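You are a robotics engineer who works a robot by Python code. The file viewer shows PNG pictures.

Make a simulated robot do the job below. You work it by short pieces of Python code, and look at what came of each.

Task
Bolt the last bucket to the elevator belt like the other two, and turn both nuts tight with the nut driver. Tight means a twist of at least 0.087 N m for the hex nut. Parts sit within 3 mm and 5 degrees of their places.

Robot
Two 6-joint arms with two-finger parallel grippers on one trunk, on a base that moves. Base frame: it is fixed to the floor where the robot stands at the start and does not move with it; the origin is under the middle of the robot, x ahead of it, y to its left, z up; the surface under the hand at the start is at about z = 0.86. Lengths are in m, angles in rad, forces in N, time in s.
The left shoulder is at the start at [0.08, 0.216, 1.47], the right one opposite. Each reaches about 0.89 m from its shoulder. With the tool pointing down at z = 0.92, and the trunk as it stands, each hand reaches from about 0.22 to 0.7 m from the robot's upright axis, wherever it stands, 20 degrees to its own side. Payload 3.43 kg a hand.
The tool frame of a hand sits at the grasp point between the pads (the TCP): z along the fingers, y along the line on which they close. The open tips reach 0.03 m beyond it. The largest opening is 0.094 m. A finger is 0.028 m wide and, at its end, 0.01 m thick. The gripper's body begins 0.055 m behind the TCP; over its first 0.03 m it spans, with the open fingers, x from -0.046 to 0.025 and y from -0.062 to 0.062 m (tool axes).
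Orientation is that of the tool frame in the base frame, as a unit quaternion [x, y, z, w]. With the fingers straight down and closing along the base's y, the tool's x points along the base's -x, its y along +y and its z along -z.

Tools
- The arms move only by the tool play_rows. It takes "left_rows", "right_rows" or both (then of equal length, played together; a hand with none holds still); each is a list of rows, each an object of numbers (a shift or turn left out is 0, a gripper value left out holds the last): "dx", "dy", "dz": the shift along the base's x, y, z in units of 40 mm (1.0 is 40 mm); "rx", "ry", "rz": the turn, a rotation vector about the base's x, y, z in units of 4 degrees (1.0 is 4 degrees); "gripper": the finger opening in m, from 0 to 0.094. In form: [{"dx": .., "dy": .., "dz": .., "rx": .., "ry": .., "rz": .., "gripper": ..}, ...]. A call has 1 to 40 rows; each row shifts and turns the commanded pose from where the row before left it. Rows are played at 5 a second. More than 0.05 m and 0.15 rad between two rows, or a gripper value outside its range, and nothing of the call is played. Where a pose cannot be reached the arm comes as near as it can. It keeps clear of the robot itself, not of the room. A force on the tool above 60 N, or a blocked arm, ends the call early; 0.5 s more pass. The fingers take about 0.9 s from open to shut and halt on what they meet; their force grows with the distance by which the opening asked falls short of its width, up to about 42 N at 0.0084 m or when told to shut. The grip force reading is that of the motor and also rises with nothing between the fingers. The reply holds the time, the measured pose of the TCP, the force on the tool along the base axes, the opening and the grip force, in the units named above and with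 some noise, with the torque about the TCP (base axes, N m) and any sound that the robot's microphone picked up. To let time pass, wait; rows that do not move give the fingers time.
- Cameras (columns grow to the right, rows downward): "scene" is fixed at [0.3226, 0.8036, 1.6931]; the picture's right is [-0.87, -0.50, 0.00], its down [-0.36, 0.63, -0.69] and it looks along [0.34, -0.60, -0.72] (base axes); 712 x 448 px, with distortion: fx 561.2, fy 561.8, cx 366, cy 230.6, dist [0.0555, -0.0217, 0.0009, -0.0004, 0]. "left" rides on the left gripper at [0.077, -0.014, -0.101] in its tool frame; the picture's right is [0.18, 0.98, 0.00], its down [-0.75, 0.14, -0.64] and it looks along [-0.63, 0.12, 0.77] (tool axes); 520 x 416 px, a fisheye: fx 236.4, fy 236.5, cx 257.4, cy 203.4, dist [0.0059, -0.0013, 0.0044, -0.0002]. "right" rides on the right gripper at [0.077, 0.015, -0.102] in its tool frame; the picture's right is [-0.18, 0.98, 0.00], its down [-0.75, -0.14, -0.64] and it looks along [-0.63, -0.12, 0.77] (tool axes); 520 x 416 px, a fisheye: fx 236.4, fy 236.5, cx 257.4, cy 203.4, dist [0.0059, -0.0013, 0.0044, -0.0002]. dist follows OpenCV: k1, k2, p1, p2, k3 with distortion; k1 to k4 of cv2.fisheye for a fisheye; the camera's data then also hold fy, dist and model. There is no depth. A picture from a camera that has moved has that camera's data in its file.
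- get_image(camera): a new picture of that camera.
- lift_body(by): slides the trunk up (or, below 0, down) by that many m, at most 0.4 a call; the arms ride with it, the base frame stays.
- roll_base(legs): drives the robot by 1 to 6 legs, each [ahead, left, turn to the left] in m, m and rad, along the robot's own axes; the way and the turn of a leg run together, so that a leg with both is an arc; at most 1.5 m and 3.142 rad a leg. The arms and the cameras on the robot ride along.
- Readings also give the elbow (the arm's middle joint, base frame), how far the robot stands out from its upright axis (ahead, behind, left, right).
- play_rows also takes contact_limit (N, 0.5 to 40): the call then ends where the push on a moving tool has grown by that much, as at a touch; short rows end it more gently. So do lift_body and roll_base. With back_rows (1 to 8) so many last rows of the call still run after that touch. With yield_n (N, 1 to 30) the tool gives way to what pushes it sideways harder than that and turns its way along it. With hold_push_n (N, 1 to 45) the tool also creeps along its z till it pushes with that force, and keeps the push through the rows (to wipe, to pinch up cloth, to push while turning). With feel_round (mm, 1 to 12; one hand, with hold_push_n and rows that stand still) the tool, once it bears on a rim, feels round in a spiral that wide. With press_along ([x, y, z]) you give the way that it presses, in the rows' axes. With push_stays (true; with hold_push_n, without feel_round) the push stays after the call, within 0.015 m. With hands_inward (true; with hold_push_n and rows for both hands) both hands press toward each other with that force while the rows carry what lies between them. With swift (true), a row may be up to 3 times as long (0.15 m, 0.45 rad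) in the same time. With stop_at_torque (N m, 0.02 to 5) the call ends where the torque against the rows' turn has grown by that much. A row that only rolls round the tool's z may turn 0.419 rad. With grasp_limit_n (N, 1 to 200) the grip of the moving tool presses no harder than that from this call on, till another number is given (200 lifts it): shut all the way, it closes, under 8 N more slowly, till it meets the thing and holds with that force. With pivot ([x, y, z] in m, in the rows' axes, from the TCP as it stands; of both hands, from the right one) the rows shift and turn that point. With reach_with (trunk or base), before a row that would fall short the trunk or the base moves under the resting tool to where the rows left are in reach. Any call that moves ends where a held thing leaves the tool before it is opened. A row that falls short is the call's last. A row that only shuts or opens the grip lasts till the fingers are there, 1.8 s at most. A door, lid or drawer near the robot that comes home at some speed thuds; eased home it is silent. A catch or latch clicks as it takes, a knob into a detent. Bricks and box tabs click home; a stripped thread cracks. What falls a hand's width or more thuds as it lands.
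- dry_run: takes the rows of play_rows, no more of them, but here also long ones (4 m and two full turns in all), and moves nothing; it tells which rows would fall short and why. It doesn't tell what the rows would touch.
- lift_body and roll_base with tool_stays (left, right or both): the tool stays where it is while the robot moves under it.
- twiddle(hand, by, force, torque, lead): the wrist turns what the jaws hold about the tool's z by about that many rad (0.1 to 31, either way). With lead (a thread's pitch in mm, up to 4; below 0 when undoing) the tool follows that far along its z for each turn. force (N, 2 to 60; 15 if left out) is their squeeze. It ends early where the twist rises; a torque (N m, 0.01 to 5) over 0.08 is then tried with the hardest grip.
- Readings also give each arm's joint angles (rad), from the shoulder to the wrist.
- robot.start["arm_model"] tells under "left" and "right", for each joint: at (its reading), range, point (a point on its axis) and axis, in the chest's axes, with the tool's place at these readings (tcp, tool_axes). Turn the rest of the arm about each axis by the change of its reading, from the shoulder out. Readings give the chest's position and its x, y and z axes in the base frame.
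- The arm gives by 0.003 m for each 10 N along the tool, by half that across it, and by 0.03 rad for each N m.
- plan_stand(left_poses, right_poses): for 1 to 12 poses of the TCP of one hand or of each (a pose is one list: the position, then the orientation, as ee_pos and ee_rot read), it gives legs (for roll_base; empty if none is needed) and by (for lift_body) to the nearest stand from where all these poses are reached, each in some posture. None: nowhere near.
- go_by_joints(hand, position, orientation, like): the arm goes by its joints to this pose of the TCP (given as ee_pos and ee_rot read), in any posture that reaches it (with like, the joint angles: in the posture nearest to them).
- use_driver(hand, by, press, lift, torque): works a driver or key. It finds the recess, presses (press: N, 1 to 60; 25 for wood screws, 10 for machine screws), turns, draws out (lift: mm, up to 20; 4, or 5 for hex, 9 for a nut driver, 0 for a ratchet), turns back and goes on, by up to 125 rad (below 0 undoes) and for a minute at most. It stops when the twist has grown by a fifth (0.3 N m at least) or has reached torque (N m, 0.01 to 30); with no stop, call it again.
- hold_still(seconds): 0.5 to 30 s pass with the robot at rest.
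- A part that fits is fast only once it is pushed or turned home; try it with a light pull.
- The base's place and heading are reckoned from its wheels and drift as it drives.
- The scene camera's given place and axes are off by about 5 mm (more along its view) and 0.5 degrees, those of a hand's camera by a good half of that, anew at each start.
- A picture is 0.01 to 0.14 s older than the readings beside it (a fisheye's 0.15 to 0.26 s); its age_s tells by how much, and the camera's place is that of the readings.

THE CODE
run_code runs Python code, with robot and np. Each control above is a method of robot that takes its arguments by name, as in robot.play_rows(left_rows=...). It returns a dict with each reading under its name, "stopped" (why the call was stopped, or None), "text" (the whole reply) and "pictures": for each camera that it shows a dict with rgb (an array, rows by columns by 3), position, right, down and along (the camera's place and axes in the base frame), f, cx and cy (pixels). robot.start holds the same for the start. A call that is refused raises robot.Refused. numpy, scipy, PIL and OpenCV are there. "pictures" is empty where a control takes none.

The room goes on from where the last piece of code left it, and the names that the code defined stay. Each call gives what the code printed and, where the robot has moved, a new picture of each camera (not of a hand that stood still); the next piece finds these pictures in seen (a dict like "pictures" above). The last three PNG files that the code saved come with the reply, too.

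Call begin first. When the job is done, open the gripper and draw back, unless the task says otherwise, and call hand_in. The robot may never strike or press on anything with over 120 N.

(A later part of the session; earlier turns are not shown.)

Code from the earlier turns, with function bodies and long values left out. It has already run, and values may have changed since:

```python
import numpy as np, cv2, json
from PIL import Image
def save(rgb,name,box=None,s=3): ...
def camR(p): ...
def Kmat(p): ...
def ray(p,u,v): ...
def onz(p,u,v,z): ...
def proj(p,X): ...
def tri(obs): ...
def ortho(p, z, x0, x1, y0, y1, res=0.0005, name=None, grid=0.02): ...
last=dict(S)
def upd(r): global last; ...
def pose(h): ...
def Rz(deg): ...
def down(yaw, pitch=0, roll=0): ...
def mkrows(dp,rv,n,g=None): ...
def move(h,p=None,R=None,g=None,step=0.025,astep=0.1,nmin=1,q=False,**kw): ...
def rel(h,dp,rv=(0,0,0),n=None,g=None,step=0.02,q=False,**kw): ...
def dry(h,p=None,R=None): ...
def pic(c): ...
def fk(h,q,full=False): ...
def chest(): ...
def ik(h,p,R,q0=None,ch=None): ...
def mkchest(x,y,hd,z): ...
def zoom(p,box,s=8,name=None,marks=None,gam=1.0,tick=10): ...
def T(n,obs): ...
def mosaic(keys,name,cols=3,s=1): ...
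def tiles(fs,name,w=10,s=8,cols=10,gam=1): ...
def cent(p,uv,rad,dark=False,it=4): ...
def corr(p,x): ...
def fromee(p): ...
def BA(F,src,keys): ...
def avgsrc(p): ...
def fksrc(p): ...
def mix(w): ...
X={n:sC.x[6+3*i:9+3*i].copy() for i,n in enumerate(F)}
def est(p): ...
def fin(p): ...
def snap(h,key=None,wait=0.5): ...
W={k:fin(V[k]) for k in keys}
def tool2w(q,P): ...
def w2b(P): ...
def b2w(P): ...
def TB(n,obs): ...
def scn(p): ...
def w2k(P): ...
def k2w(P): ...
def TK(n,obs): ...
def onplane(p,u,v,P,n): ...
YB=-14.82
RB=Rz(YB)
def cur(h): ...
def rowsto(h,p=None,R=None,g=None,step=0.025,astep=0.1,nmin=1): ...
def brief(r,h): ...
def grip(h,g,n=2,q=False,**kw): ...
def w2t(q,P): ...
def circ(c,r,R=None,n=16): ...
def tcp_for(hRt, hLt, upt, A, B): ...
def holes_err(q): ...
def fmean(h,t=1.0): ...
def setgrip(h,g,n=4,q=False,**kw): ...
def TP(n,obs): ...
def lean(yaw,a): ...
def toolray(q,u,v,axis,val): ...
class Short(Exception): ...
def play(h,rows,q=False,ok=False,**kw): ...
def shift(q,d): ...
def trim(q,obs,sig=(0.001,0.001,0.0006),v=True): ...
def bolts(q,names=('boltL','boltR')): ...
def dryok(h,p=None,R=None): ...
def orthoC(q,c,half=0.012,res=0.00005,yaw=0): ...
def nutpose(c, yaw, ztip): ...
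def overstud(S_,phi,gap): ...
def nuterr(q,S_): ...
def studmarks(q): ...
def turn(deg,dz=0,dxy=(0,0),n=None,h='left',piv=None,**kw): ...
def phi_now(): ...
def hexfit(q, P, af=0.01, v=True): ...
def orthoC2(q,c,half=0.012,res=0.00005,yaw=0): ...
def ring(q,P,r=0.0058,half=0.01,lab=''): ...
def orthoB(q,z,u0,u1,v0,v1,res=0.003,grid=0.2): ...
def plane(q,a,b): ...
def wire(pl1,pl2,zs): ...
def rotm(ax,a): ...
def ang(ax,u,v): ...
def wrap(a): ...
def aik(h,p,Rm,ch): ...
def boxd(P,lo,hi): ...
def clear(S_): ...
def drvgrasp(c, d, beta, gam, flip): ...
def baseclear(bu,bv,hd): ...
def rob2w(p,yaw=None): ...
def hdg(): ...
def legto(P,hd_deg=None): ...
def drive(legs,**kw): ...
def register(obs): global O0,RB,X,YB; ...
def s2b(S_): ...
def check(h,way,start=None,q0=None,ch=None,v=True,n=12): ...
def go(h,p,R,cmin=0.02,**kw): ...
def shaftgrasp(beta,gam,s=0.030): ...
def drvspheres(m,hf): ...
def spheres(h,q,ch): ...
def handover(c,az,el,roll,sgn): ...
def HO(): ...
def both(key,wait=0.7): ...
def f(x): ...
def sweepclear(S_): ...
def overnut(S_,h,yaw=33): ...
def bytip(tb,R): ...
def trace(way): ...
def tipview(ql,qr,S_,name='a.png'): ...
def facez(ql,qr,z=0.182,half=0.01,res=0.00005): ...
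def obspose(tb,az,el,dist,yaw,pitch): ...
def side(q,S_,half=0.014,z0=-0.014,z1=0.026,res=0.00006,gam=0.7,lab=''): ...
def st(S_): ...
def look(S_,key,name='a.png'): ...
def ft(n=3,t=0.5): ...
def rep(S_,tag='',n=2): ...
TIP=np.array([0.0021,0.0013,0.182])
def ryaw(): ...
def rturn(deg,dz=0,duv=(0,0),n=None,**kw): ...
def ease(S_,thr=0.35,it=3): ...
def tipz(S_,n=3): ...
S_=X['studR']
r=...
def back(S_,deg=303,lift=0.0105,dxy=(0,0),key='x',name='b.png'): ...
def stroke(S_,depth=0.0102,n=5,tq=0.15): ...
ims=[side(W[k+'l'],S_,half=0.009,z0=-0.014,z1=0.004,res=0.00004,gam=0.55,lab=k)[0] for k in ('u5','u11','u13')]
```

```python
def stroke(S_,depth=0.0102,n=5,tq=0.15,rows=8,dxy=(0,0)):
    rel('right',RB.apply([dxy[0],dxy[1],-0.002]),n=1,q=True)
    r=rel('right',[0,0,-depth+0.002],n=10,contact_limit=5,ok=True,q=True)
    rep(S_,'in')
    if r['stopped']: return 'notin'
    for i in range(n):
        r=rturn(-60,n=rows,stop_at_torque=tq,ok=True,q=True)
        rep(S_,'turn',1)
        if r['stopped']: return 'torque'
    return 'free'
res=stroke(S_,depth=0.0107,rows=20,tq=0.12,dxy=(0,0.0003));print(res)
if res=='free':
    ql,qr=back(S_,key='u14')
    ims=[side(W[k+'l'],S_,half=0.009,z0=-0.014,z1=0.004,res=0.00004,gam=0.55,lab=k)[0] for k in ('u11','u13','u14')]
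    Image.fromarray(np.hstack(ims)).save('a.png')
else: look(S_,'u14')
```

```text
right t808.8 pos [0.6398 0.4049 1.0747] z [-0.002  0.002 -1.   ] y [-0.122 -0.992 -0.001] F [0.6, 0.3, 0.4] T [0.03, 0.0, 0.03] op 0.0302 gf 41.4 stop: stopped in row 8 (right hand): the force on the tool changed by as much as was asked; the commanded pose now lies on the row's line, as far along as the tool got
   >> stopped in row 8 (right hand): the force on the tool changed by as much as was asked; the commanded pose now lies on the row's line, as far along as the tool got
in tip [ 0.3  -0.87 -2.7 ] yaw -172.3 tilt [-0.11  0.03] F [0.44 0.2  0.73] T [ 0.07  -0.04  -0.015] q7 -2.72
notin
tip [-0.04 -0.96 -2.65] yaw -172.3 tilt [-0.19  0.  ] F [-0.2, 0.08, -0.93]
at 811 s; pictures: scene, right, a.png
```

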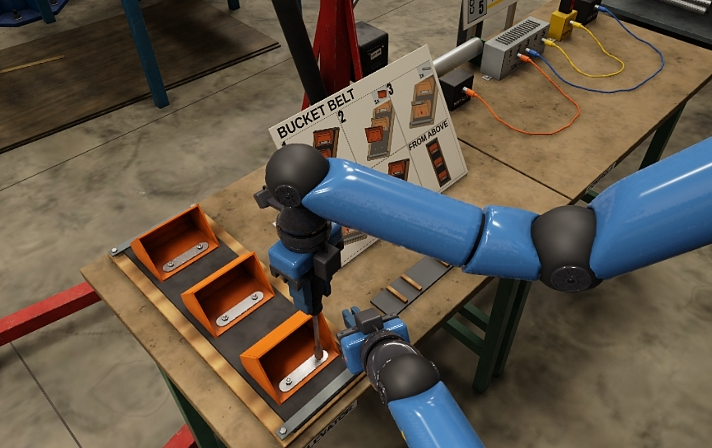

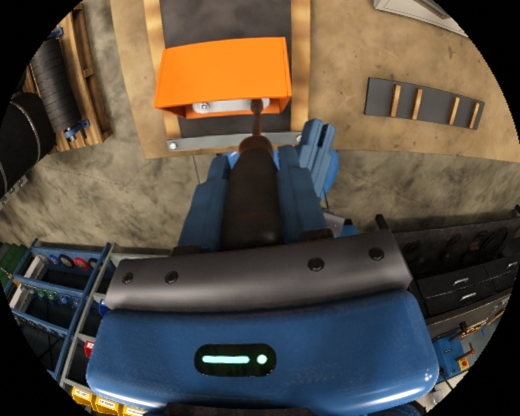

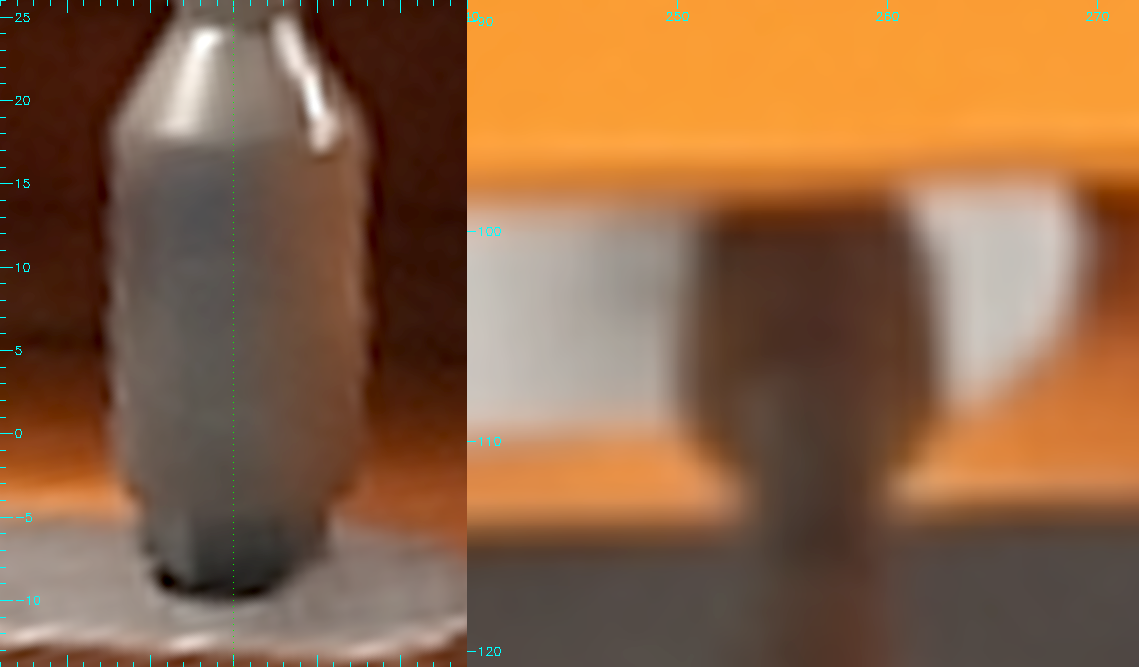

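```python
rel('right',RB.apply([0.0003,0.0007,0.001]),n=1,q=True)
print(st(S_))
r=rel('right',[0,0,-0.0062],n=10,contact_limit=5,ok=True,q=True)
rep(S_,'in');look(S_,'u15');
```

```text
tip [ 0.96 -1.01 -0.94] yaw -172.2 tilt [-0.09 -0.09]
right t812.9 pos [0.6398 0.4048 1.0747] z [-0.003  0.001 -1.   ] y [-0.122 -0.992 -0.   ] F [-0.1, -0.2, 0.3] T [0.01, 0.01, -0.01] op 0.0302 gf 42.1 stop: stopped in row 7 (right hand): the force on the tool changed by as much as was asked; the commanded pose now lies on the row's line, as far along as the tool got
   >> stopped in row 7 (right hand): the force on the tool changed by as much as was asked; the commanded pose now lies on the row's line, as far along as the tool got
in tip [ 0.32  0.39 -1.24] yaw -172.2 tilt [-0.13  0.01] F [0.19 0.14 1.4 ] T [0.05  0.    0.015] q7 -2.72
tip [ 0.32  0.39 -1.24] yaw -172.2 tilt [-0.13  0.01] F [0.11, 0.42, 0.9]
at 815 s; pictures: scene, a.png
```

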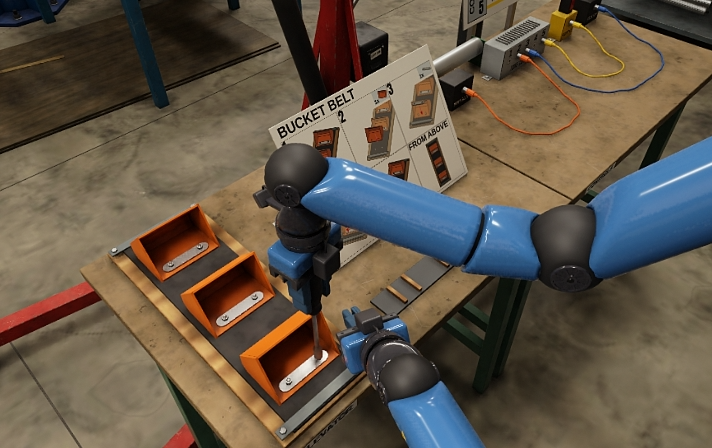

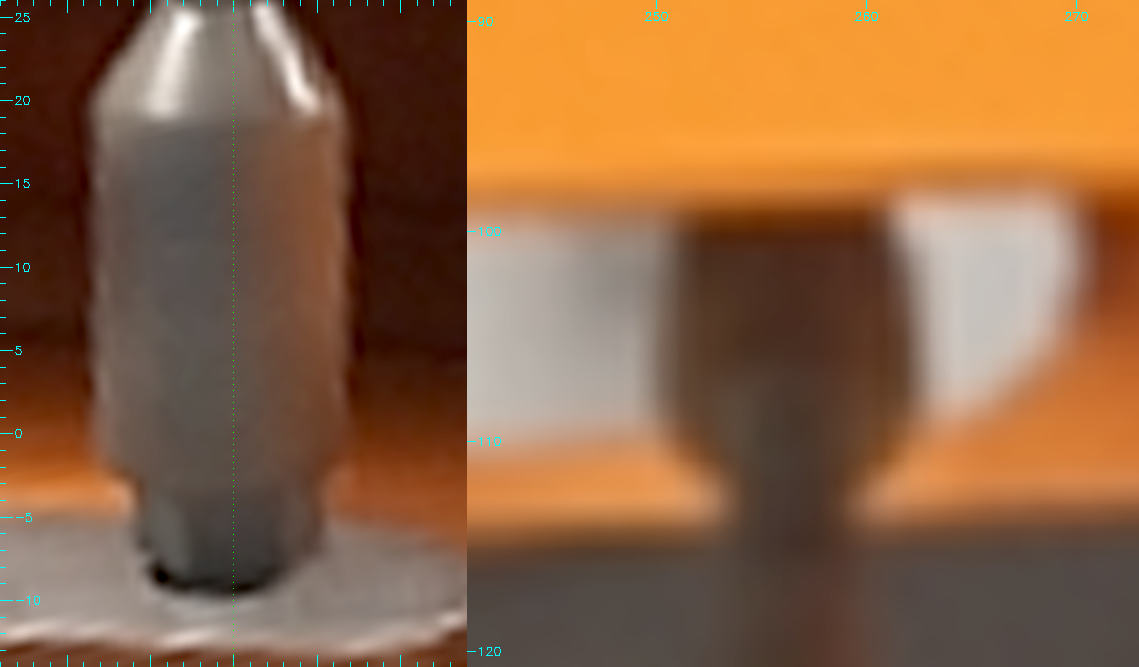

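```python
def wiggle(rad=0.0008,ang=6,n=16,dz=0.0):
    pv=down(YB+ryaw()).apply(TIP);pts=[np.zeros(4)]
    for i in range(1,n+1):
        s=i/n;a=np.sin(np.pi*s)**0.5
        pts.append(np.array([rad*a*np.cos(4*np.pi*s),rad*a*np.sin(4*np.pi*s),dz*min(1,2*s),np.radians(ang)*np.sin(2*np.pi*s)]) if i<n else np.array([0,0,dz,0]))
    rows=[]
    for a,b in zip(pts[:-1],pts[1:]):
        d=b-a;rows.append(dict(dx=d[0]/0.04,dy=d[1]/0.04,dz=d[2]/0.04,rz=d[3]/np.radians(4)))
    return play('right',rows,pivot=[float(a) for a in pv],q=True)
rel('right',RB.apply([0,-0.0004,0.0005]),n=1,q=True)
wiggle(dz=-0.0015)
rep(S_,'wig');look(S_,'u16');
```

```text
wig tip [ 0.19 -0.42 -2.28] yaw -172.1 tilt [-0.34 -0.05] F [-0.52 -0.33 -1.23] T [-0.01   0.055  0.02 ] q7 -2.72
tip [ 0.2  -0.46 -2.28] yaw -172.1 tilt [-0.34 -0.05] F [-0.33, 0.41, -1.12]
at 820 s; pictures: scene, a.png
```

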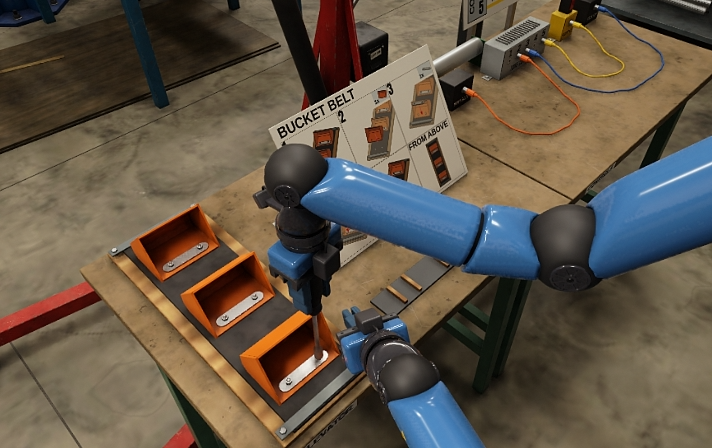

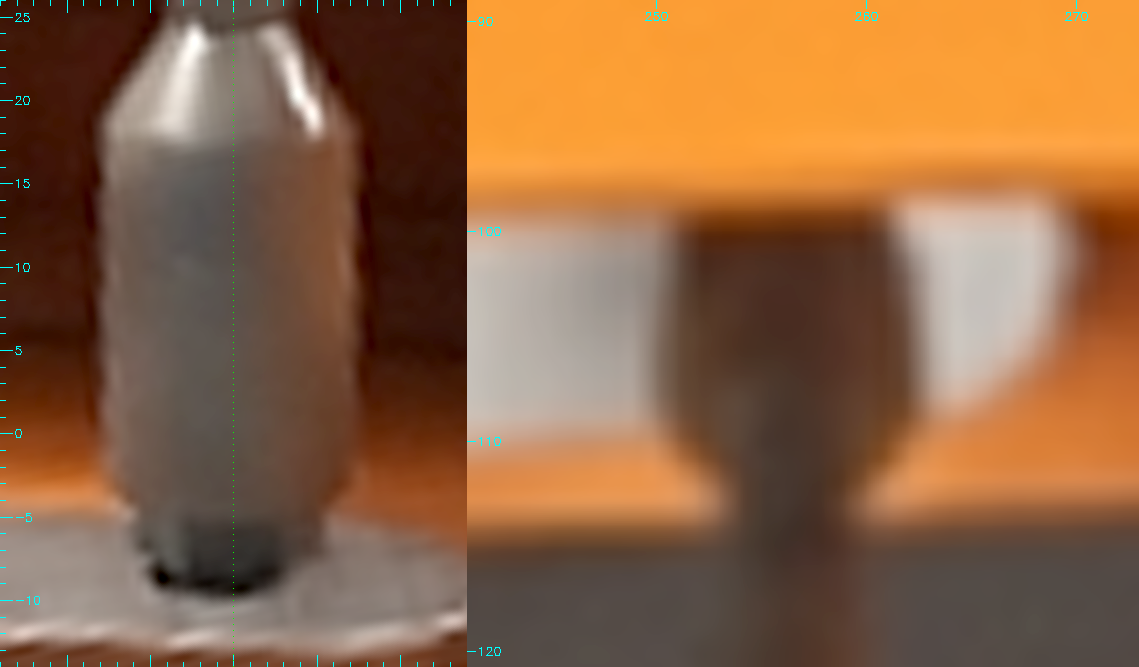

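```python
wiggle(rad=0.0004,ang=3,n=8,dz=-0.001)
rep(S_,'wig')
r=rel('right',[0,0,-0.0042],n=8,contact_limit=5,ok=True,q=True)
rep(S_,'in');look(S_,'u17');
```

```text
wig tip [ 0.23 -0.32 -3.63] yaw -172.1 tilt [ 0.26 -0.06] F [-0.3   0.12 -0.88] T [0.005 0.05  0.02 ] q7 -2.72
in tip [ 0.06  0.1  -8.02] yaw -172.1 tilt [ 0.14 -0.08] F [-0.1   0.07 -0.79] T [0.   0.12 0.  ] q7 -2.72
tip [ 0.1   0.11 -8.02] yaw -172.1 tilt [ 0.14 -0.08] F [-0.79, 0.1, -0.9]
at 827 s; pictures: scene, right, a.png
```

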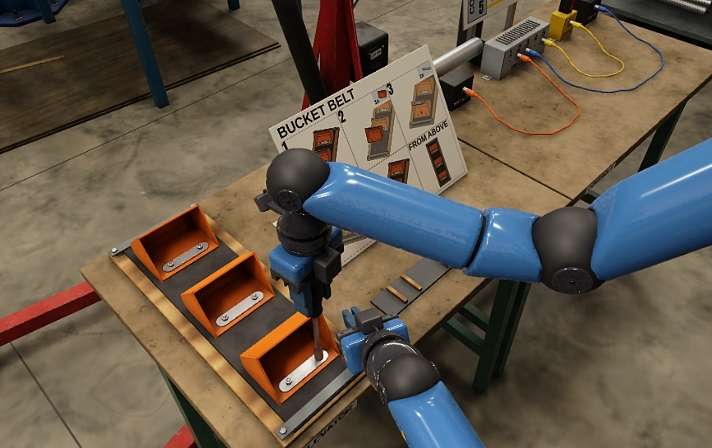

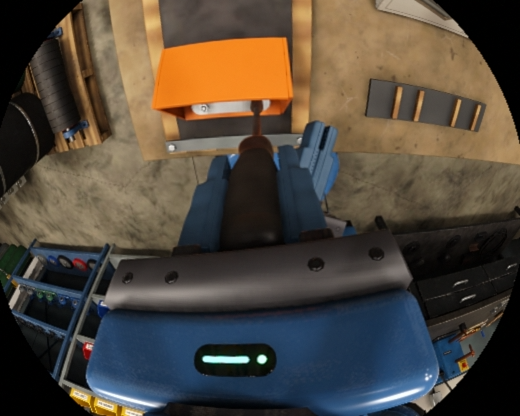

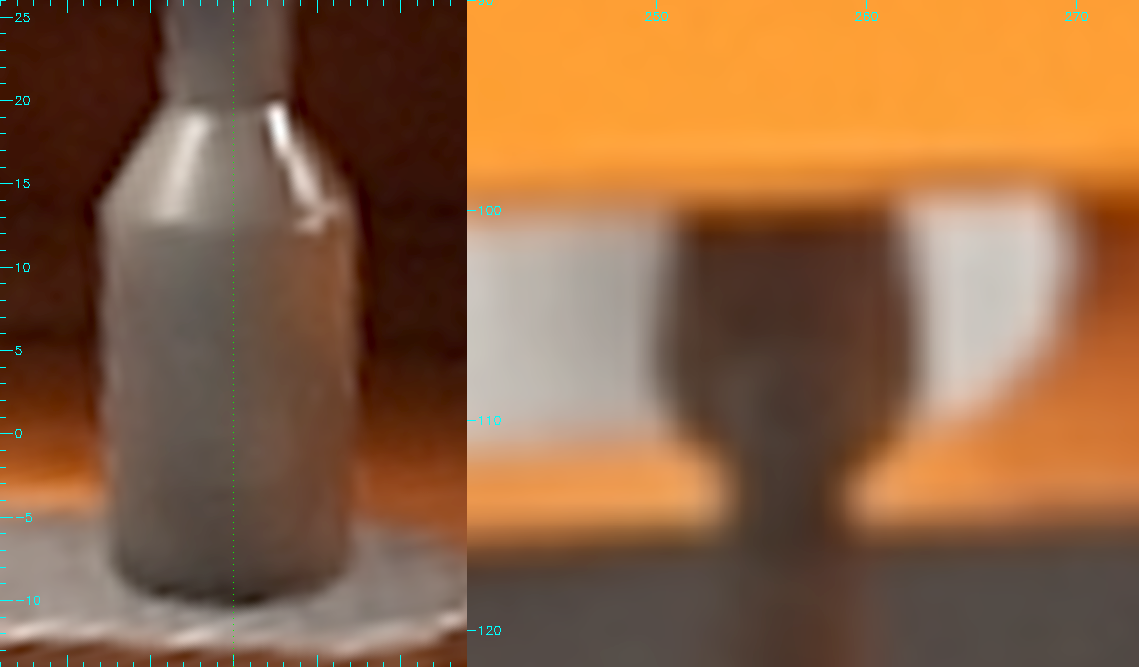

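```python
rel('right',[-0.0004,0,0],n=1,q=True)
def turns(S_,n=5,rows=20,tq=0.12,deg=60):
    for i in range(n):
        r=rturn(-deg,n=rows,stop_at_torque=tq,ok=True,q=True)
        rep(S_,'turn',2)
        if r['stopped']: return 'torque'
    return 'free'
res=turns(S_);print(res)
if res=='free':
    ql,qr=back(S_,key='u18',deg=302)
    ims=[side(W[k+'l'],S_,half=0.009,z0=-0.014,z1=0.004,res=0.00004,gam=0.55,lab=k)[0] for k in ('u11','u13','u18')]
    Image.fromarray(np.hstack(ims)).save('a.png')
else: look(S_,'u18')
```

```text
turn tip [-0.8  -0.19 -8.03] yaw 128.2 tilt [-0.19  0.08] F [-1.3  -0.42 -0.3 ] T [-0.075  0.23   0.005] q7 -1.68
turn tip [-1.04  0.18 -7.58] yaw 68.2 tilt [ 0.03 -0.22] F [-1.21 -0.44 -1.46] T [-0.07   0.23  -0.015] q7 -0.63
turn tip [-0.86  0.28 -6.96] yaw 8.0 tilt [-0.12 -0.04] F [-1.08  0.32 -0.06] T [0.09 0.15 0.01] q7 0.41
turn tip [ 0.21  0.59 -6.62] yaw -51.7 tilt [ 0.06 -0.16] F [-0.76 -0.62  0.15] T [-0.055  0.16  -0.005] q7 1.46
turn tip [ 0.83 -0.59 -6.8 ] yaw -111.9 tilt [ 0.09 -0.  ] F [-0.72 -0.4  -1.72] T [0.005 0.07  0.02 ] q7 2.51
free
tip [0.66 0.07 3.19] yaw -170.0 tilt [-0.03 -0.01] F [-0.21, 0.01, -1.27]
at 866 s; pictures: scene, right, b.png, a.png
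```

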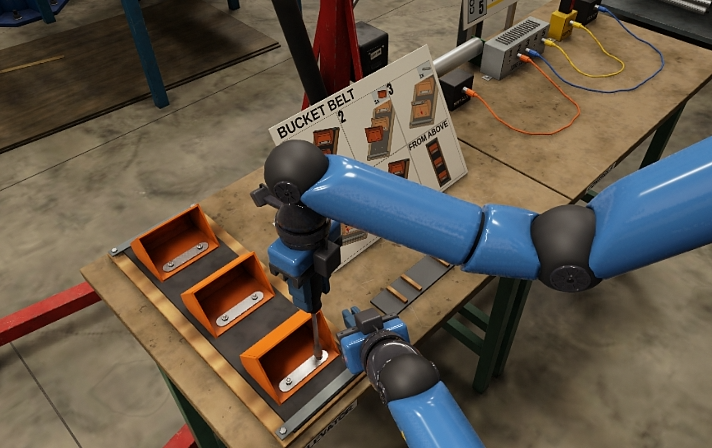

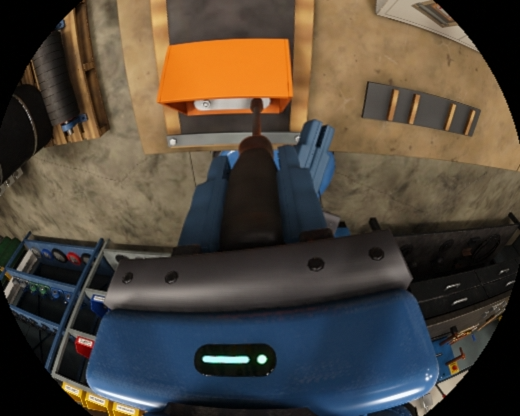

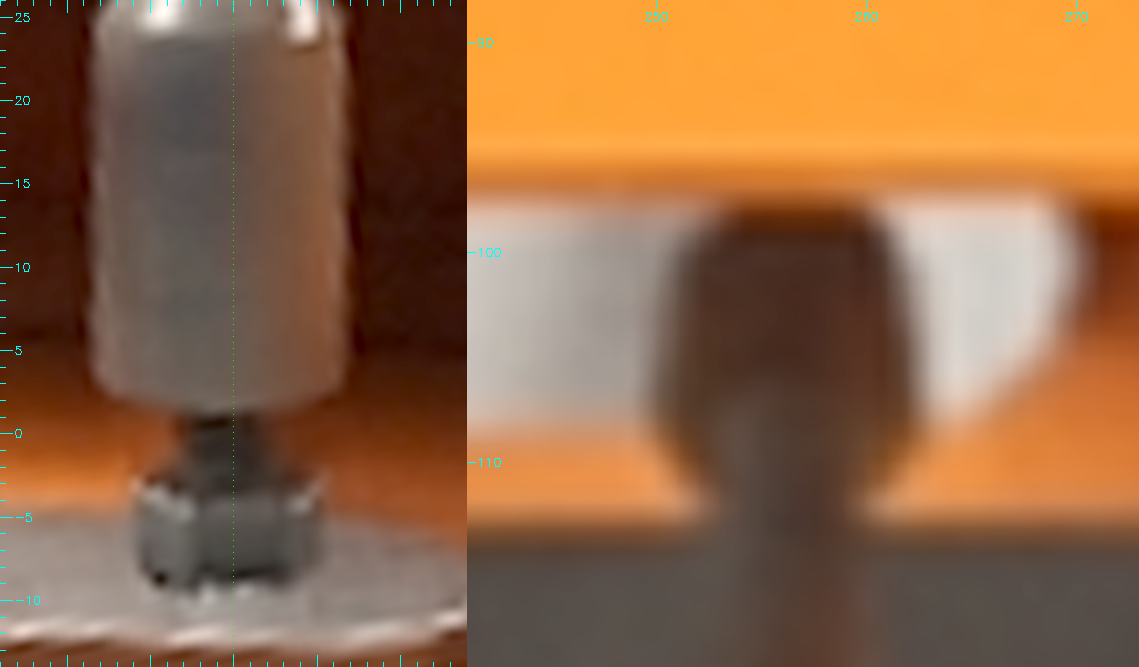

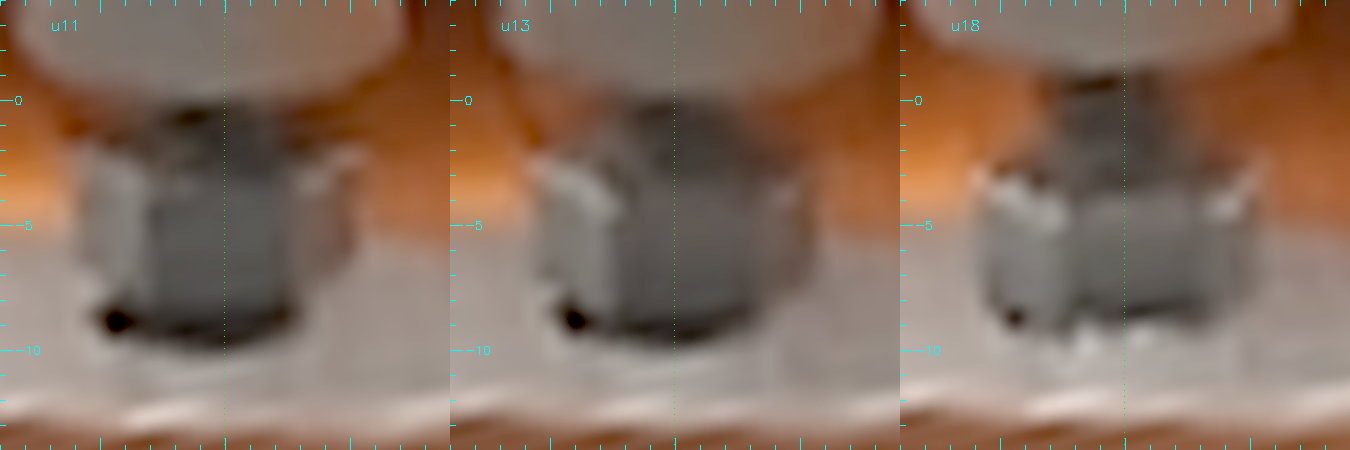

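```python
def insert(S_,ztop,zend=-0.008,dxy=(0,0)):
    F0=ft(2)[0][2];z=tipz(S_,2)
    rel('right',RB.apply([dxy[0],dxy[1],0]),n=1,q=True)
    rel('right',[0,0,ztop+0.0006-z],n=6,q=True);z=ztop+0.0006;rad=0.0006;ang=4;dz=-0.0012
    for i in range(10):
        wiggle(rad,ang,12,dz);z+=dz
        F=ft(2)[0];print('  wig z %.1f F'%(z*1000),F.round(2),st(S_))
        if F[2]-F0<1.5:
            dz=-0.0012;rad=0.0005;ang=3
            if z<ztop-0.0025: break
        else: dz=0.0 if F[2]-F0>2.5 else -0.0004;rad=min(rad+0.0005,0.002);ang=min(ang+3,14)
    else: return False
    z=tipz(S_,2)
    r=rel('right',[0,0,min(zend-z,-0.0003)],n=6,contact_limit=5,ok=True,q=True)
    rep(S_,'in');return not r['stopped']
print(insert(S_,-0.0030,dxy=(-0.0005,-0.0005)))
ease(S_,0.45,1)
look(S_,'u19');
```

```text
wig z -3.6 F [-1.27 -0.14 -1.18] tip [ 0.65 -0.14 -3.72] yaw -169.9 tilt [ 0.04 -0.05]
  wig z -4.8 F [-0.5   0.14 -1.38] tip [ 0.1  -0.44 -4.2 ] yaw -170.0 tilt [0.21 0.02]
  wig z -6.0 F [-0.94 -0.36 -1.16] tip [ 0.63 -0.   -4.86] yaw -169.9 tilt [-0.02 -0.17]
in tip [ 0.67 -0.   -7.52] yaw -169.9 tilt [ 0.1  -0.04] F [-0.6  -0.61  2.48] T [ 0.005  0.135 -0.005] q7 -2.76
True
eased [-0.78 -0.09] tip [ 0.13  0.   -7.29] yaw -169.9 tilt [ 0.32 -0.02]
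tip [-0.    0.01 -7.2 ] yaw -169.9 tilt [ 0.32 -0.02] F [0.26, -0.3, 0.94]
at 888 s; pictures: scene, right, a.png
```

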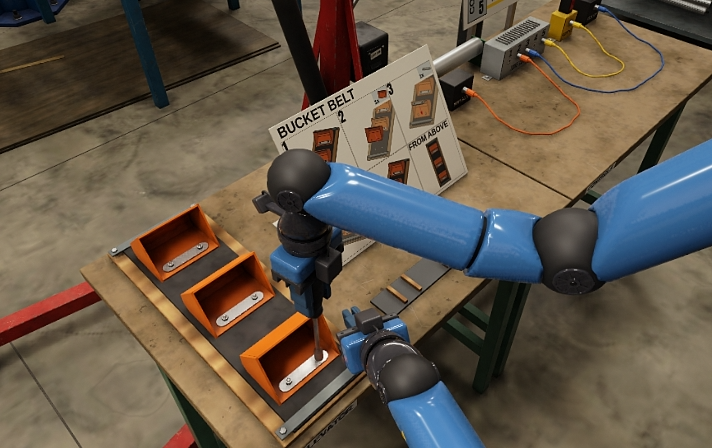

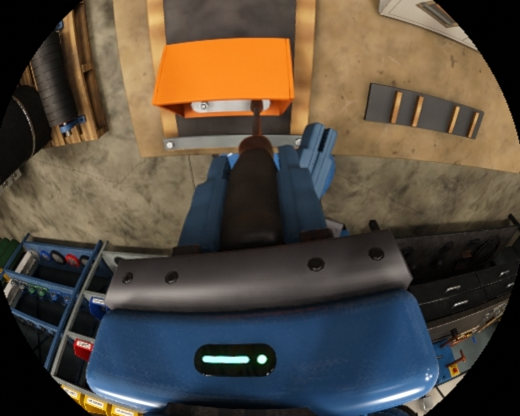

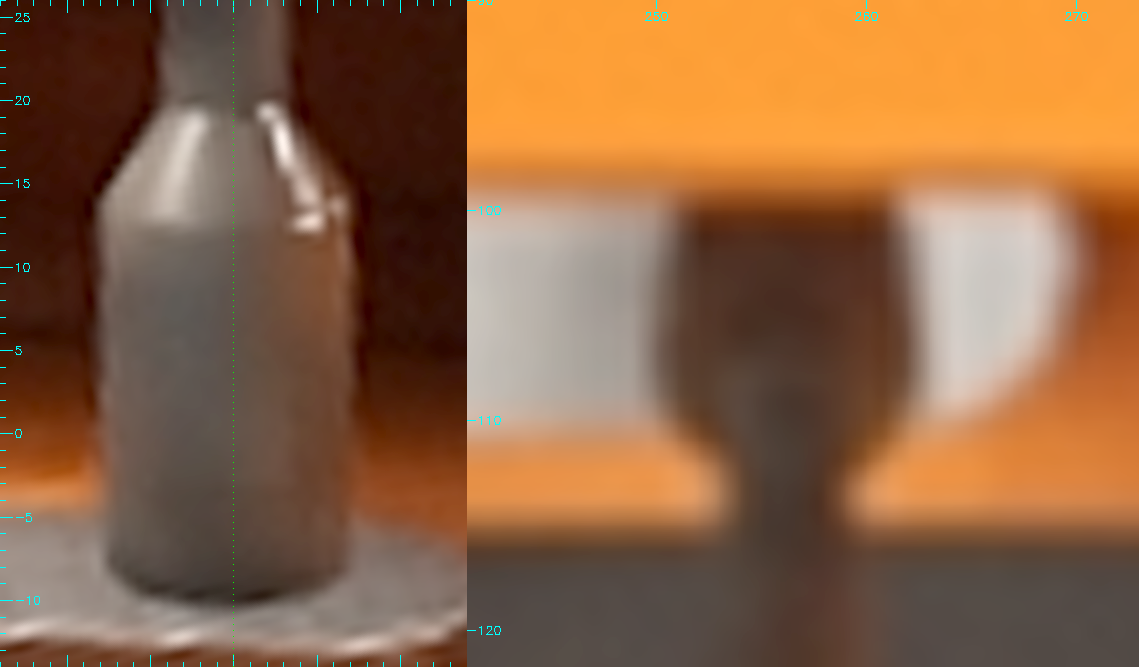

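```python
def creep(S_,n=10,deg=30,rows=20,tq=0.1,absq=0.06):
    for i in range(n):
        if last['right_joint angles'][6]+np.radians(deg)>2.9: return 'range'
        r=rturn(-deg,n=rows,stop_at_torque=tq,ok=True,q=True)
        F,Tq=rep(S_,'turn',3)
        if r['stopped'] or Tq[2]>absq: return 'torque'
    return 'free'
print(creep(S_))
look(S_,'u20');
```

```text
turn tip [ 0.1  -0.61 -7.77] yaw 160.1 tilt [-0.02 -0.22] F [-0.7  -0.55  3.19] T [-0.06   0.123  0.013] q7 -2.23
turn tip [-0.49  0.12 -6.75] yaw 130.4 tilt [-0.02 -0.2 ] F [-0.58 -0.38  3.2 ] T [-0.03   0.077  0.003] q7 -1.72
turn tip [-0.5  -0.43 -7.08] yaw 100.1 tilt [ 0.26 -0.06] F [-0.1  -0.13  3.35] T [0.013 0.02  0.02 ] q7 -1.19
turn tip [-0.86 -0.45 -8.06] yaw 70.2 tilt [ 0.26 -0.02] F [-0.12 -0.21  3.23] T [0.027 0.063 0.02 ] q7 -0.67
turn tip [-0.41  0.4  -8.13] yaw 40.3 tilt [ 0.   -0.13] F [-0.84  0.25  2.78] T [ 0.083  0.09  -0.   ] q7 -0.15
turn tip [-1.05  0.72 -8.04] yaw 10.4 tilt [-0.23  0.29] F [-0.83  0.61  2.94] T [0.083 0.097 0.023] q7 0.37
turn tip [-0.49  0.75 -7.52] yaw -19.5 tilt [-0.3   0.26] F [-0.41  0.69  3.21] T [ 0.093  0.083 -0.003] q7 0.89
turn tip [-0.08  0.35 -8.69] yaw -49.7 tilt [0.23 0.16] F [0.35 0.58 1.13] T [ 0.06  -0.087  0.007] q7 1.42
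right t938.1 pos [0.6383 0.4006 1.0684] z [ 0.011  0.007 -1.   ] y [0.922 0.386 0.013] F [0.0, -0.5, -0.9] T [0.01, 0.01, 0.03] op 0.0302 gf 42.0 stop: stopped in row 3 (right hand): the torque grew by the amount asked; the commanded pose is now the measured one
   >> stopped in row 3 (right hand): the torque grew by the amount asked; the commanded pose is now the measured one
turn tip [-0.09  0.8  -8.02] yaw -52.5 tilt [0.52 0.52] F [-0.36 -0.06 -1.25] T [-0.003  0.05   0.   ] q7 1.47
torque
tip [-0.09  0.8  -8.02] yaw -52.5 tilt [0.52 0.52] F [-0.46, -0.01, -1.23]
at 940 s; pictures: scene, right, a.png
```

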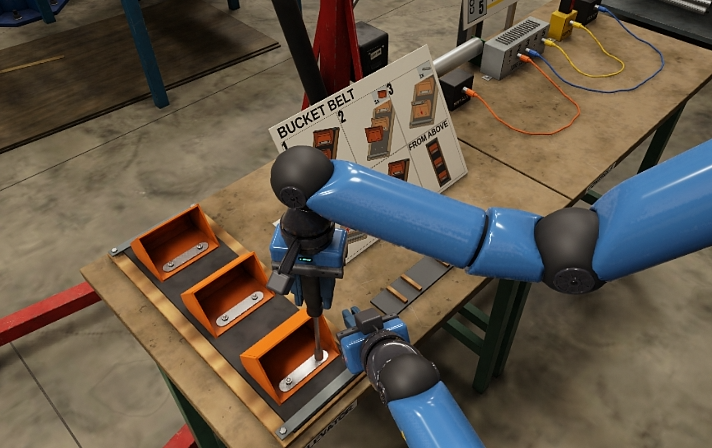

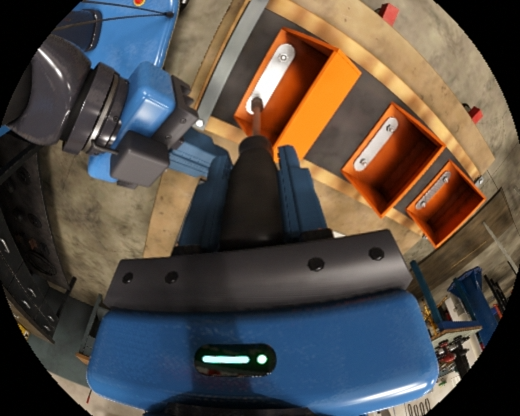

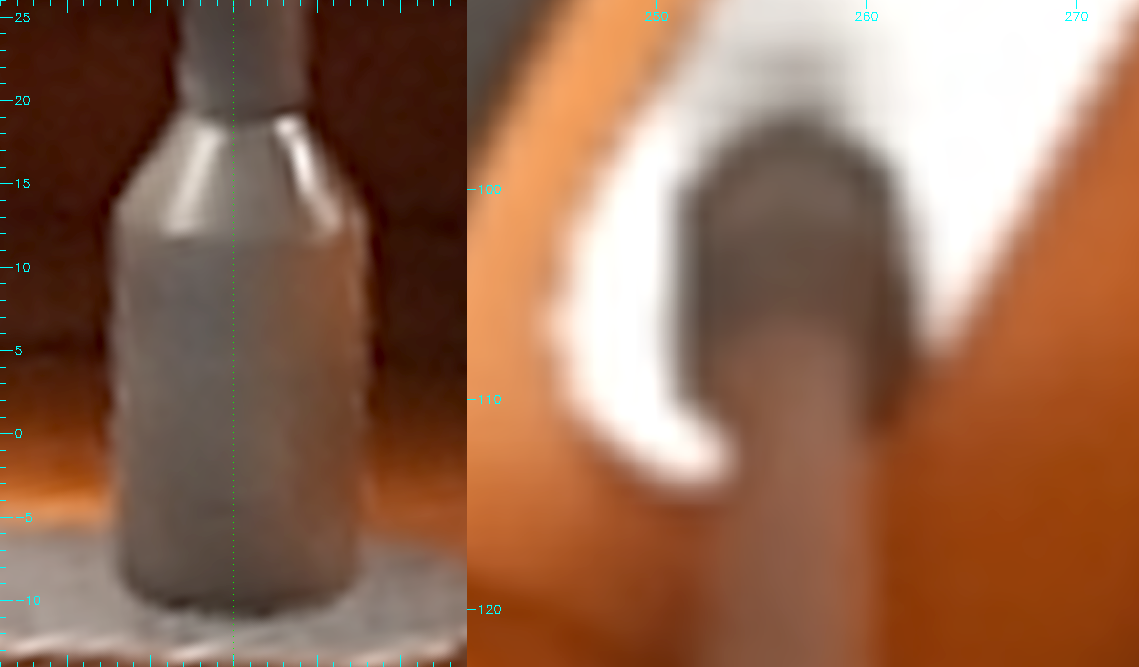

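```python
def steps(S_,n=12,deg=2.0,lim=0.16):
    for i in range(n):
        if last['right_joint angles'][6]+np.radians(deg)>2.93: return 'range'
        rturn(-deg,n=2,q=True)
        F,Tq=rep(S_,'step',3)
        if Tq[2]>lim: return 'torque'
    return 'free'
print(steps(S_))
```

```text
step tip [ 0.5  -0.08 -7.94] yaw -54.3 tilt [0.31 0.4 ] F [-0.07  0.08 -1.94] T [0.023 0.013 0.013] q7 1.50
step tip [-0.07  0.18 -7.6 ] yaw -56.6 tilt [0.24 0.25] F [-0.29  0.36 -1.77] T [ 0.06   0.073 -0.007] q7 1.54
step tip [-0.06  0.11 -7.26] yaw -58.4 tilt [0.34 0.22] F [-0.26  0.31 -1.67] T [0.08  0.03  0.013] q7 1.57
step tip [-0.33 -0.05 -8.21] yaw -60.5 tilt [0.42 0.07] F [-0.33  0.24 -1.85] T [0.033 0.083 0.03 ] q7 1.61
step tip [-0.49  0.36 -7.89] yaw -62.5 tilt [0.42 0.38] F [-0.23  0.13 -2.14] T [0.007 0.06  0.02 ] q7 1.64
step tip [-0.14  0.22 -8.2 ] yaw -64.6 tilt [0.09 0.42] F [-0.64  0.84 -2.35] T [0.127 0.103 0.057] q7 1.68
step tip [-0.34  0.01 -8.6 ] yaw -66.7 tilt [0.33 0.42] F [-0.58  0.67 -1.9 ] T [0.123 0.1   0.037] q7 1.72
step tip [-0.05 -0.09 -8.52] yaw -68.5 tilt [0.29 0.33] F [-0.38  0.91 -2.  ] T [0.15 0.13 0.02] q7 1.75
step tip [ 0.27 -0.   -8.33] yaw -70.5 tilt [0.46 0.37] F [-0.77  1.03  0.89] T [0.143 0.177 0.027] q7 1.78
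step tip [ 0.43 -0.22 -8.48] yaw -72.8 tilt [0.46 0.14] F [-0.44  0.95 -1.65] T [0.137 0.113 0.023] q7 1.82
step tip [ 0.47  0.18 -8.52] yaw -74.9 tilt [0.32 0.22] F [-0.47  1.02  0.53] T [0.14  0.137 0.033] q7 1.86
step tip [-0.01  0.41 -8.33] yaw -76.5 tilt [0.6  0.56] F [ 0.07  1.1  -1.8 ] T [0.19  0.027 0.017] q7 1.89
free
at 969 s; pictures: scene, right
```

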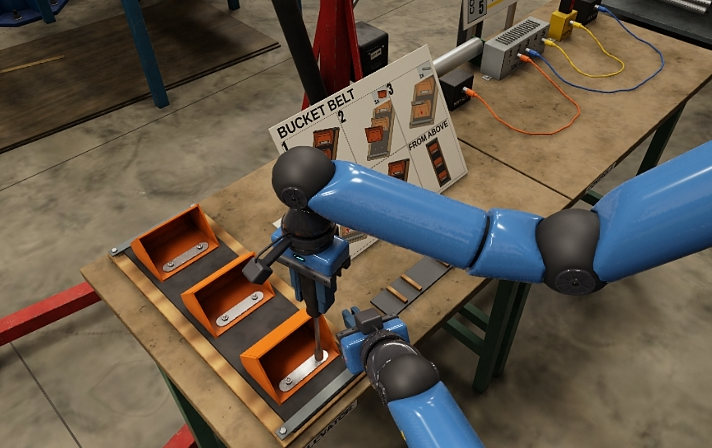

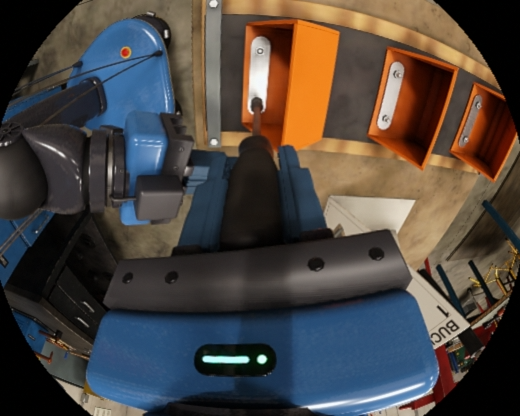

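```python
print(steps(S_,n=15,deg=4))
```

```text
step tip [-0.1  -0.53 -8.21] yaw -80.5 tilt [0.34 0.23] F [-0.29  1.99 -1.94] T [0.29  0.077 0.01 ] q7 1.96
step tip [ 0.54 -0.06 -8.21] yaw -84.4 tilt [0.84 0.27] F [-0.21  1.4  -1.68] T [0.257 0.017 0.037] q7 2.03
step tip [ 0.2  -0.37 -8.14] yaw -88.7 tilt [0.81 0.29] F [0.33 1.45 0.66] T [0.25  0.01  0.067] q7 2.10
step tip [-0.02  0.11 -8.17] yaw -92.5 tilt [0.72 0.23] F [-0.04  1.29 -1.84] T [0.257 0.043 0.053] q7 2.17
step tip [-0.24  0.91 -7.42] yaw -96.7 tilt [0.84 0.3 ] F [ 0.68  1.94 -1.87] T [ 0.327 -0.09   0.037] q7 2.24
step tip [ 0.33  0.3  -7.38] yaw -100.5 tilt [0.69 0.42] F [ 0.77  2.01 -1.98] T [ 0.29  -0.117  0.087] q7 2.31
step tip [ 0.79  0.49 -6.98] yaw -104.4 tilt [0.75 0.35] F [ 0.39  1.96 -1.5 ] T [ 0.387 -0.013  0.05 ] q7 2.38
step tip [-0.35  0.61 -7.56] yaw -108.6 tilt [0.3  0.45] F [-0.18  2.01 -1.93] T [0.307 0.063 0.087] q7 2.45
step tip [ 0.2   0.95 -7.43] yaw -112.6 tilt [0.56 0.2 ] F [ 0.16  1.75 -1.73] T [0.353 0.033 0.053] q7 2.52
step tip [ 1.09 -0.01 -7.48] yaw -116.6 tilt [ 0.8  -0.09] F [ 0.12  1.67 -1.88] T [0.233 0.017 0.043] q7 2.59
step tip [ 0.68 -0.03 -7.78] yaw -120.7 tilt [0.52 0.04] F [ 0.1   1.4  -1.96] T [0.233 0.003 0.067] q7 2.66
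step tip [ 0.08 -0.1  -7.82] yaw -124.6 tilt [0.55 0.05] F [ 0.4   1.46 -2.02] T [ 0.28  -0.003  0.057] q7 2.73
step tip [ 0.49  0.07 -7.81] yaw -128.4 tilt [ 0.6  -0.19] F [ 0.13  1.55 -1.82] T [0.297 0.01  0.08 ] q7 2.80
step tip [-0.34  0.05 -7.2 ] yaw -132.6 tilt [0.79 0.18] F [ 0.91  1.65 -1.87] T [ 0.33 -0.1   0.07] q7 2.87
range
at 1005 s; pictures: scene, right
```

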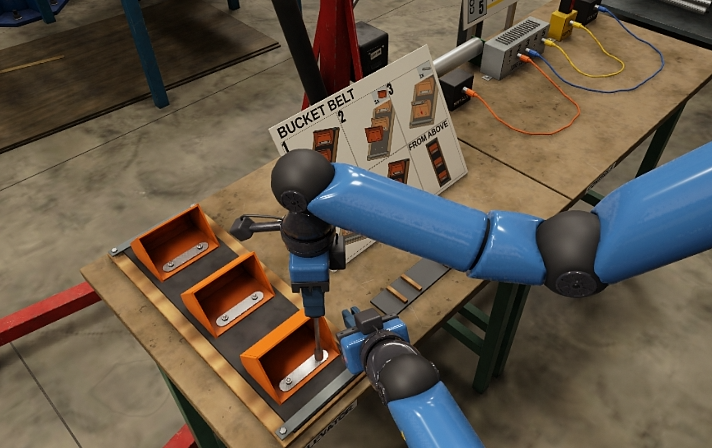

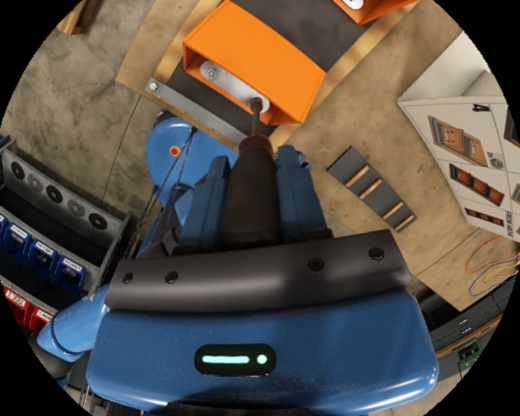

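```python
def straighten(n=4):
    Rs=[]
    for i in range(n):
        upd(robot.hold_still(seconds=0.5));Rs.append(cur('right')[1].apply([0,0,1]))
    z=np.mean(Rs,0);rv=np.cross(z,[0,0,-1.]);pv=cur('right')[1].apply(TIP)
    play('right',mkrows(np.zeros(3),rv,2),pivot=[float(a) for a in pv],q=True);print('straightened',np.degrees(rv).round(2))
def tipmean(S_,n=4):
    ts=[]
    for i in range(n):
        upd(robot.hold_still(seconds=0.5));p_,R_=cur('right');ts.append(RB.inv().apply(p_+R_.apply(TIP)-S_))
    return np.mean(ts,0)
rturn(3.5,n=2,q=True);rep(S_,'unload')
ease(S_,0.45,1)
rel('right',[0,0,0.009],n=5,q=True)
straighten()
rturn(240,q=True)
t=tipmean(S_);print(t*1000)
ql,qr=look(S_,'u21')
```

```text
unload tip [-0.08 -0.59 -7.14] yaw -129.1 tilt [ 0.33 -0.03] F [-0.26  1.48 -1.11] T [ 0.255  0.025 -0.01 ] q7 2.81
eased [0.   1.84] tip [ 0.24 -1.49 -7.93] yaw -129.2 tilt [ 0.53 -0.23]
straightened [0.47 0.36 0.  ]
[ 0.0766 -0.8602  0.7685]
tip [ 0.11 -0.85  0.79] yaw 111.1 tilt [ 0.07 -0.14] F [0.16, -0.13, -1.36]
at 1022 s; pictures: scene, right, a.png
```

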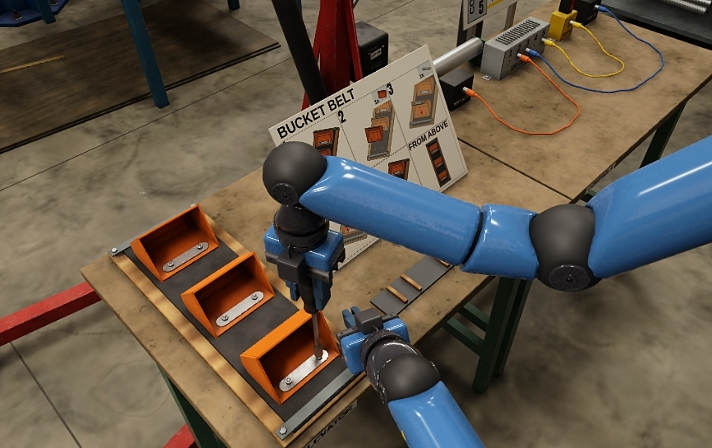

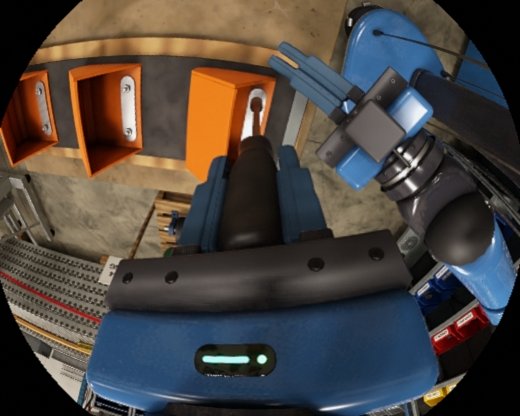

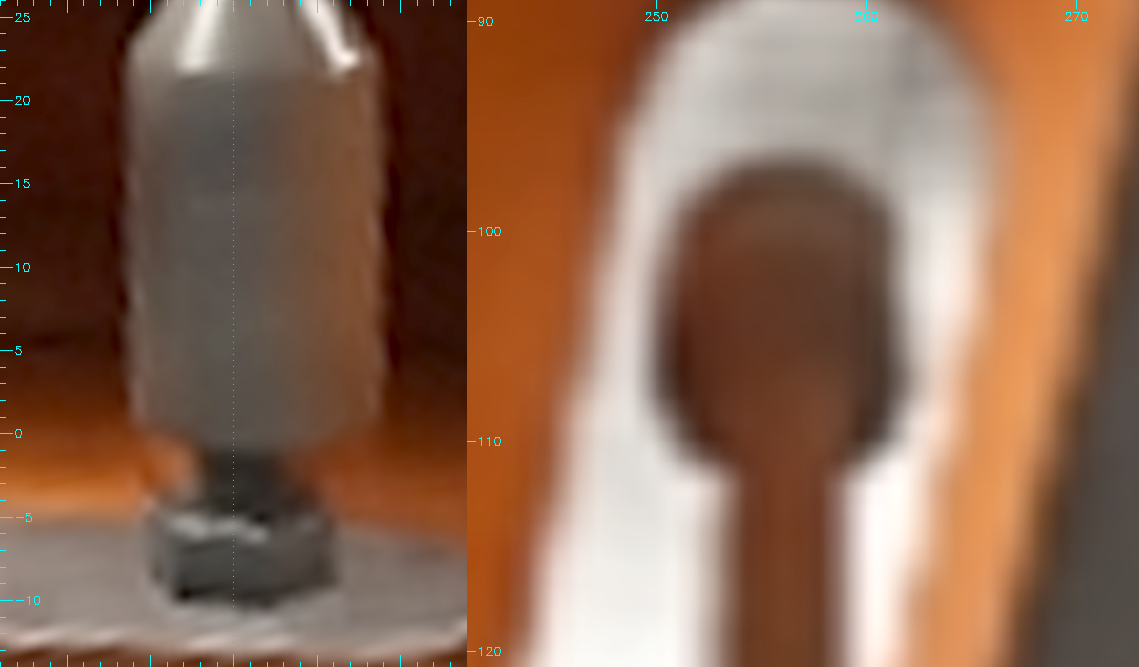

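```python
rturn(-1.5,n=1,q=True)
ok=insert(S_,-0.0038,zend=-0.0078,dxy=(-0.0001,0.0008));print(ok)
look(S_,'u22')
if ok:
    ease(S_,0.45,1)
    print(steps(S_,n=10,deg=8,lim=0.15))
```

```text
wig z -4.4 F [-0.26  0.43 -1.54] tip [-0.34  0.27 -3.65] yaw 109.2 tilt [0.16 0.16]
  wig z -5.6 F [-0.74  0.56 -1.18] tip [-1.09 -0.23 -5.79] yaw 109.5 tilt [-0.05 -0.22]
  wig z -6.8 F [-0.6   0.76 -1.04] tip [-1.14 -0.51 -6.81] yaw 109.6 tilt [-0.08  0.1 ]
in tip [-0.9  -0.14 -8.17] yaw 109.6 tilt [-0.21  0.23] F [-0.95  1.14 -0.79] T [ 0.225  0.15  -0.015] q7 -1.36
True
tip [-0.9  -0.14 -8.21] yaw 109.6 tilt [-0.21  0.23] F [-1.05, 0.74, -1.02]
eased [-0.94  1.15] tip [-1.41  0.49 -7.63] yaw 109.6 tilt [ 0.12 -0.17]
step tip [-1.57  0.72 -7.21] yaw 101.8 tilt [-0.06 -0.19] F [ 0.26 -0.72 -1.99] T [-0.173 -0.027  0.037] q7 -1.22
step tip [-1.15  0.63 -6.91] yaw 93.5 tilt [ 0.21 -0.15] F [ 0.31 -0.74 -1.89] T [-0.097 -0.07   0.023] q7 -1.07
step tip [-0.43  1.08 -7.27] yaw 85.6 tilt [ 0.06 -0.28] F [ 0.38 -1.54 -1.99] T [-0.26  -0.113  0.027] q7 -0.93
step tip [-1.37  0.58 -7.75] yaw 77.6 tilt [-0.11  0.06] F [ 0.05 -0.95 -1.81] T [-0.143 -0.063  0.133] q7 -0.80
step tip [-0.65  0.74 -7.87] yaw 69.9 tilt [ 0.08 -0.11] F [ 0.39 -1.17 -1.77] T [-0.18  -0.067  0.07 ] q7 -0.66
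step tip [-0.04  0.63 -7.86] yaw 61.7 tilt [ 0.01 -0.16] F [ 0.46 -1.09 -1.82] T [-0.207 -0.13   0.043] q7 -0.52
step tip [-0.5   1.28 -7.75] yaw 53.7 tilt [0.12 0.08] F [ 0.94 -0.6  -1.59] T [-0.103 -0.227  0.14 ] q7 -0.38
step tip [-0.51  1.38 -7.74] yaw 45.7 tilt [ 0.05 -0.19] F [ 0.9  -1.31 -1.58] T [-0.233 -0.22   0.143] q7 -0.24
step tip [ 0.    1.4  -7.97] yaw 37.7 tilt [0.29 0.17] F [ 1.18 -0.64 -1.71] T [-0.097 -0.207  0.11 ] q7 -0.10
step tip [-0.35  1.62 -8.  ] yaw 29.3 tilt [0.18 0.17] F [ 0.74 -0.86 -1.51] T [-0.137 -0.217  0.073] q7 0.04
free
at 1070 s; pictures: scene, right, a.png
```

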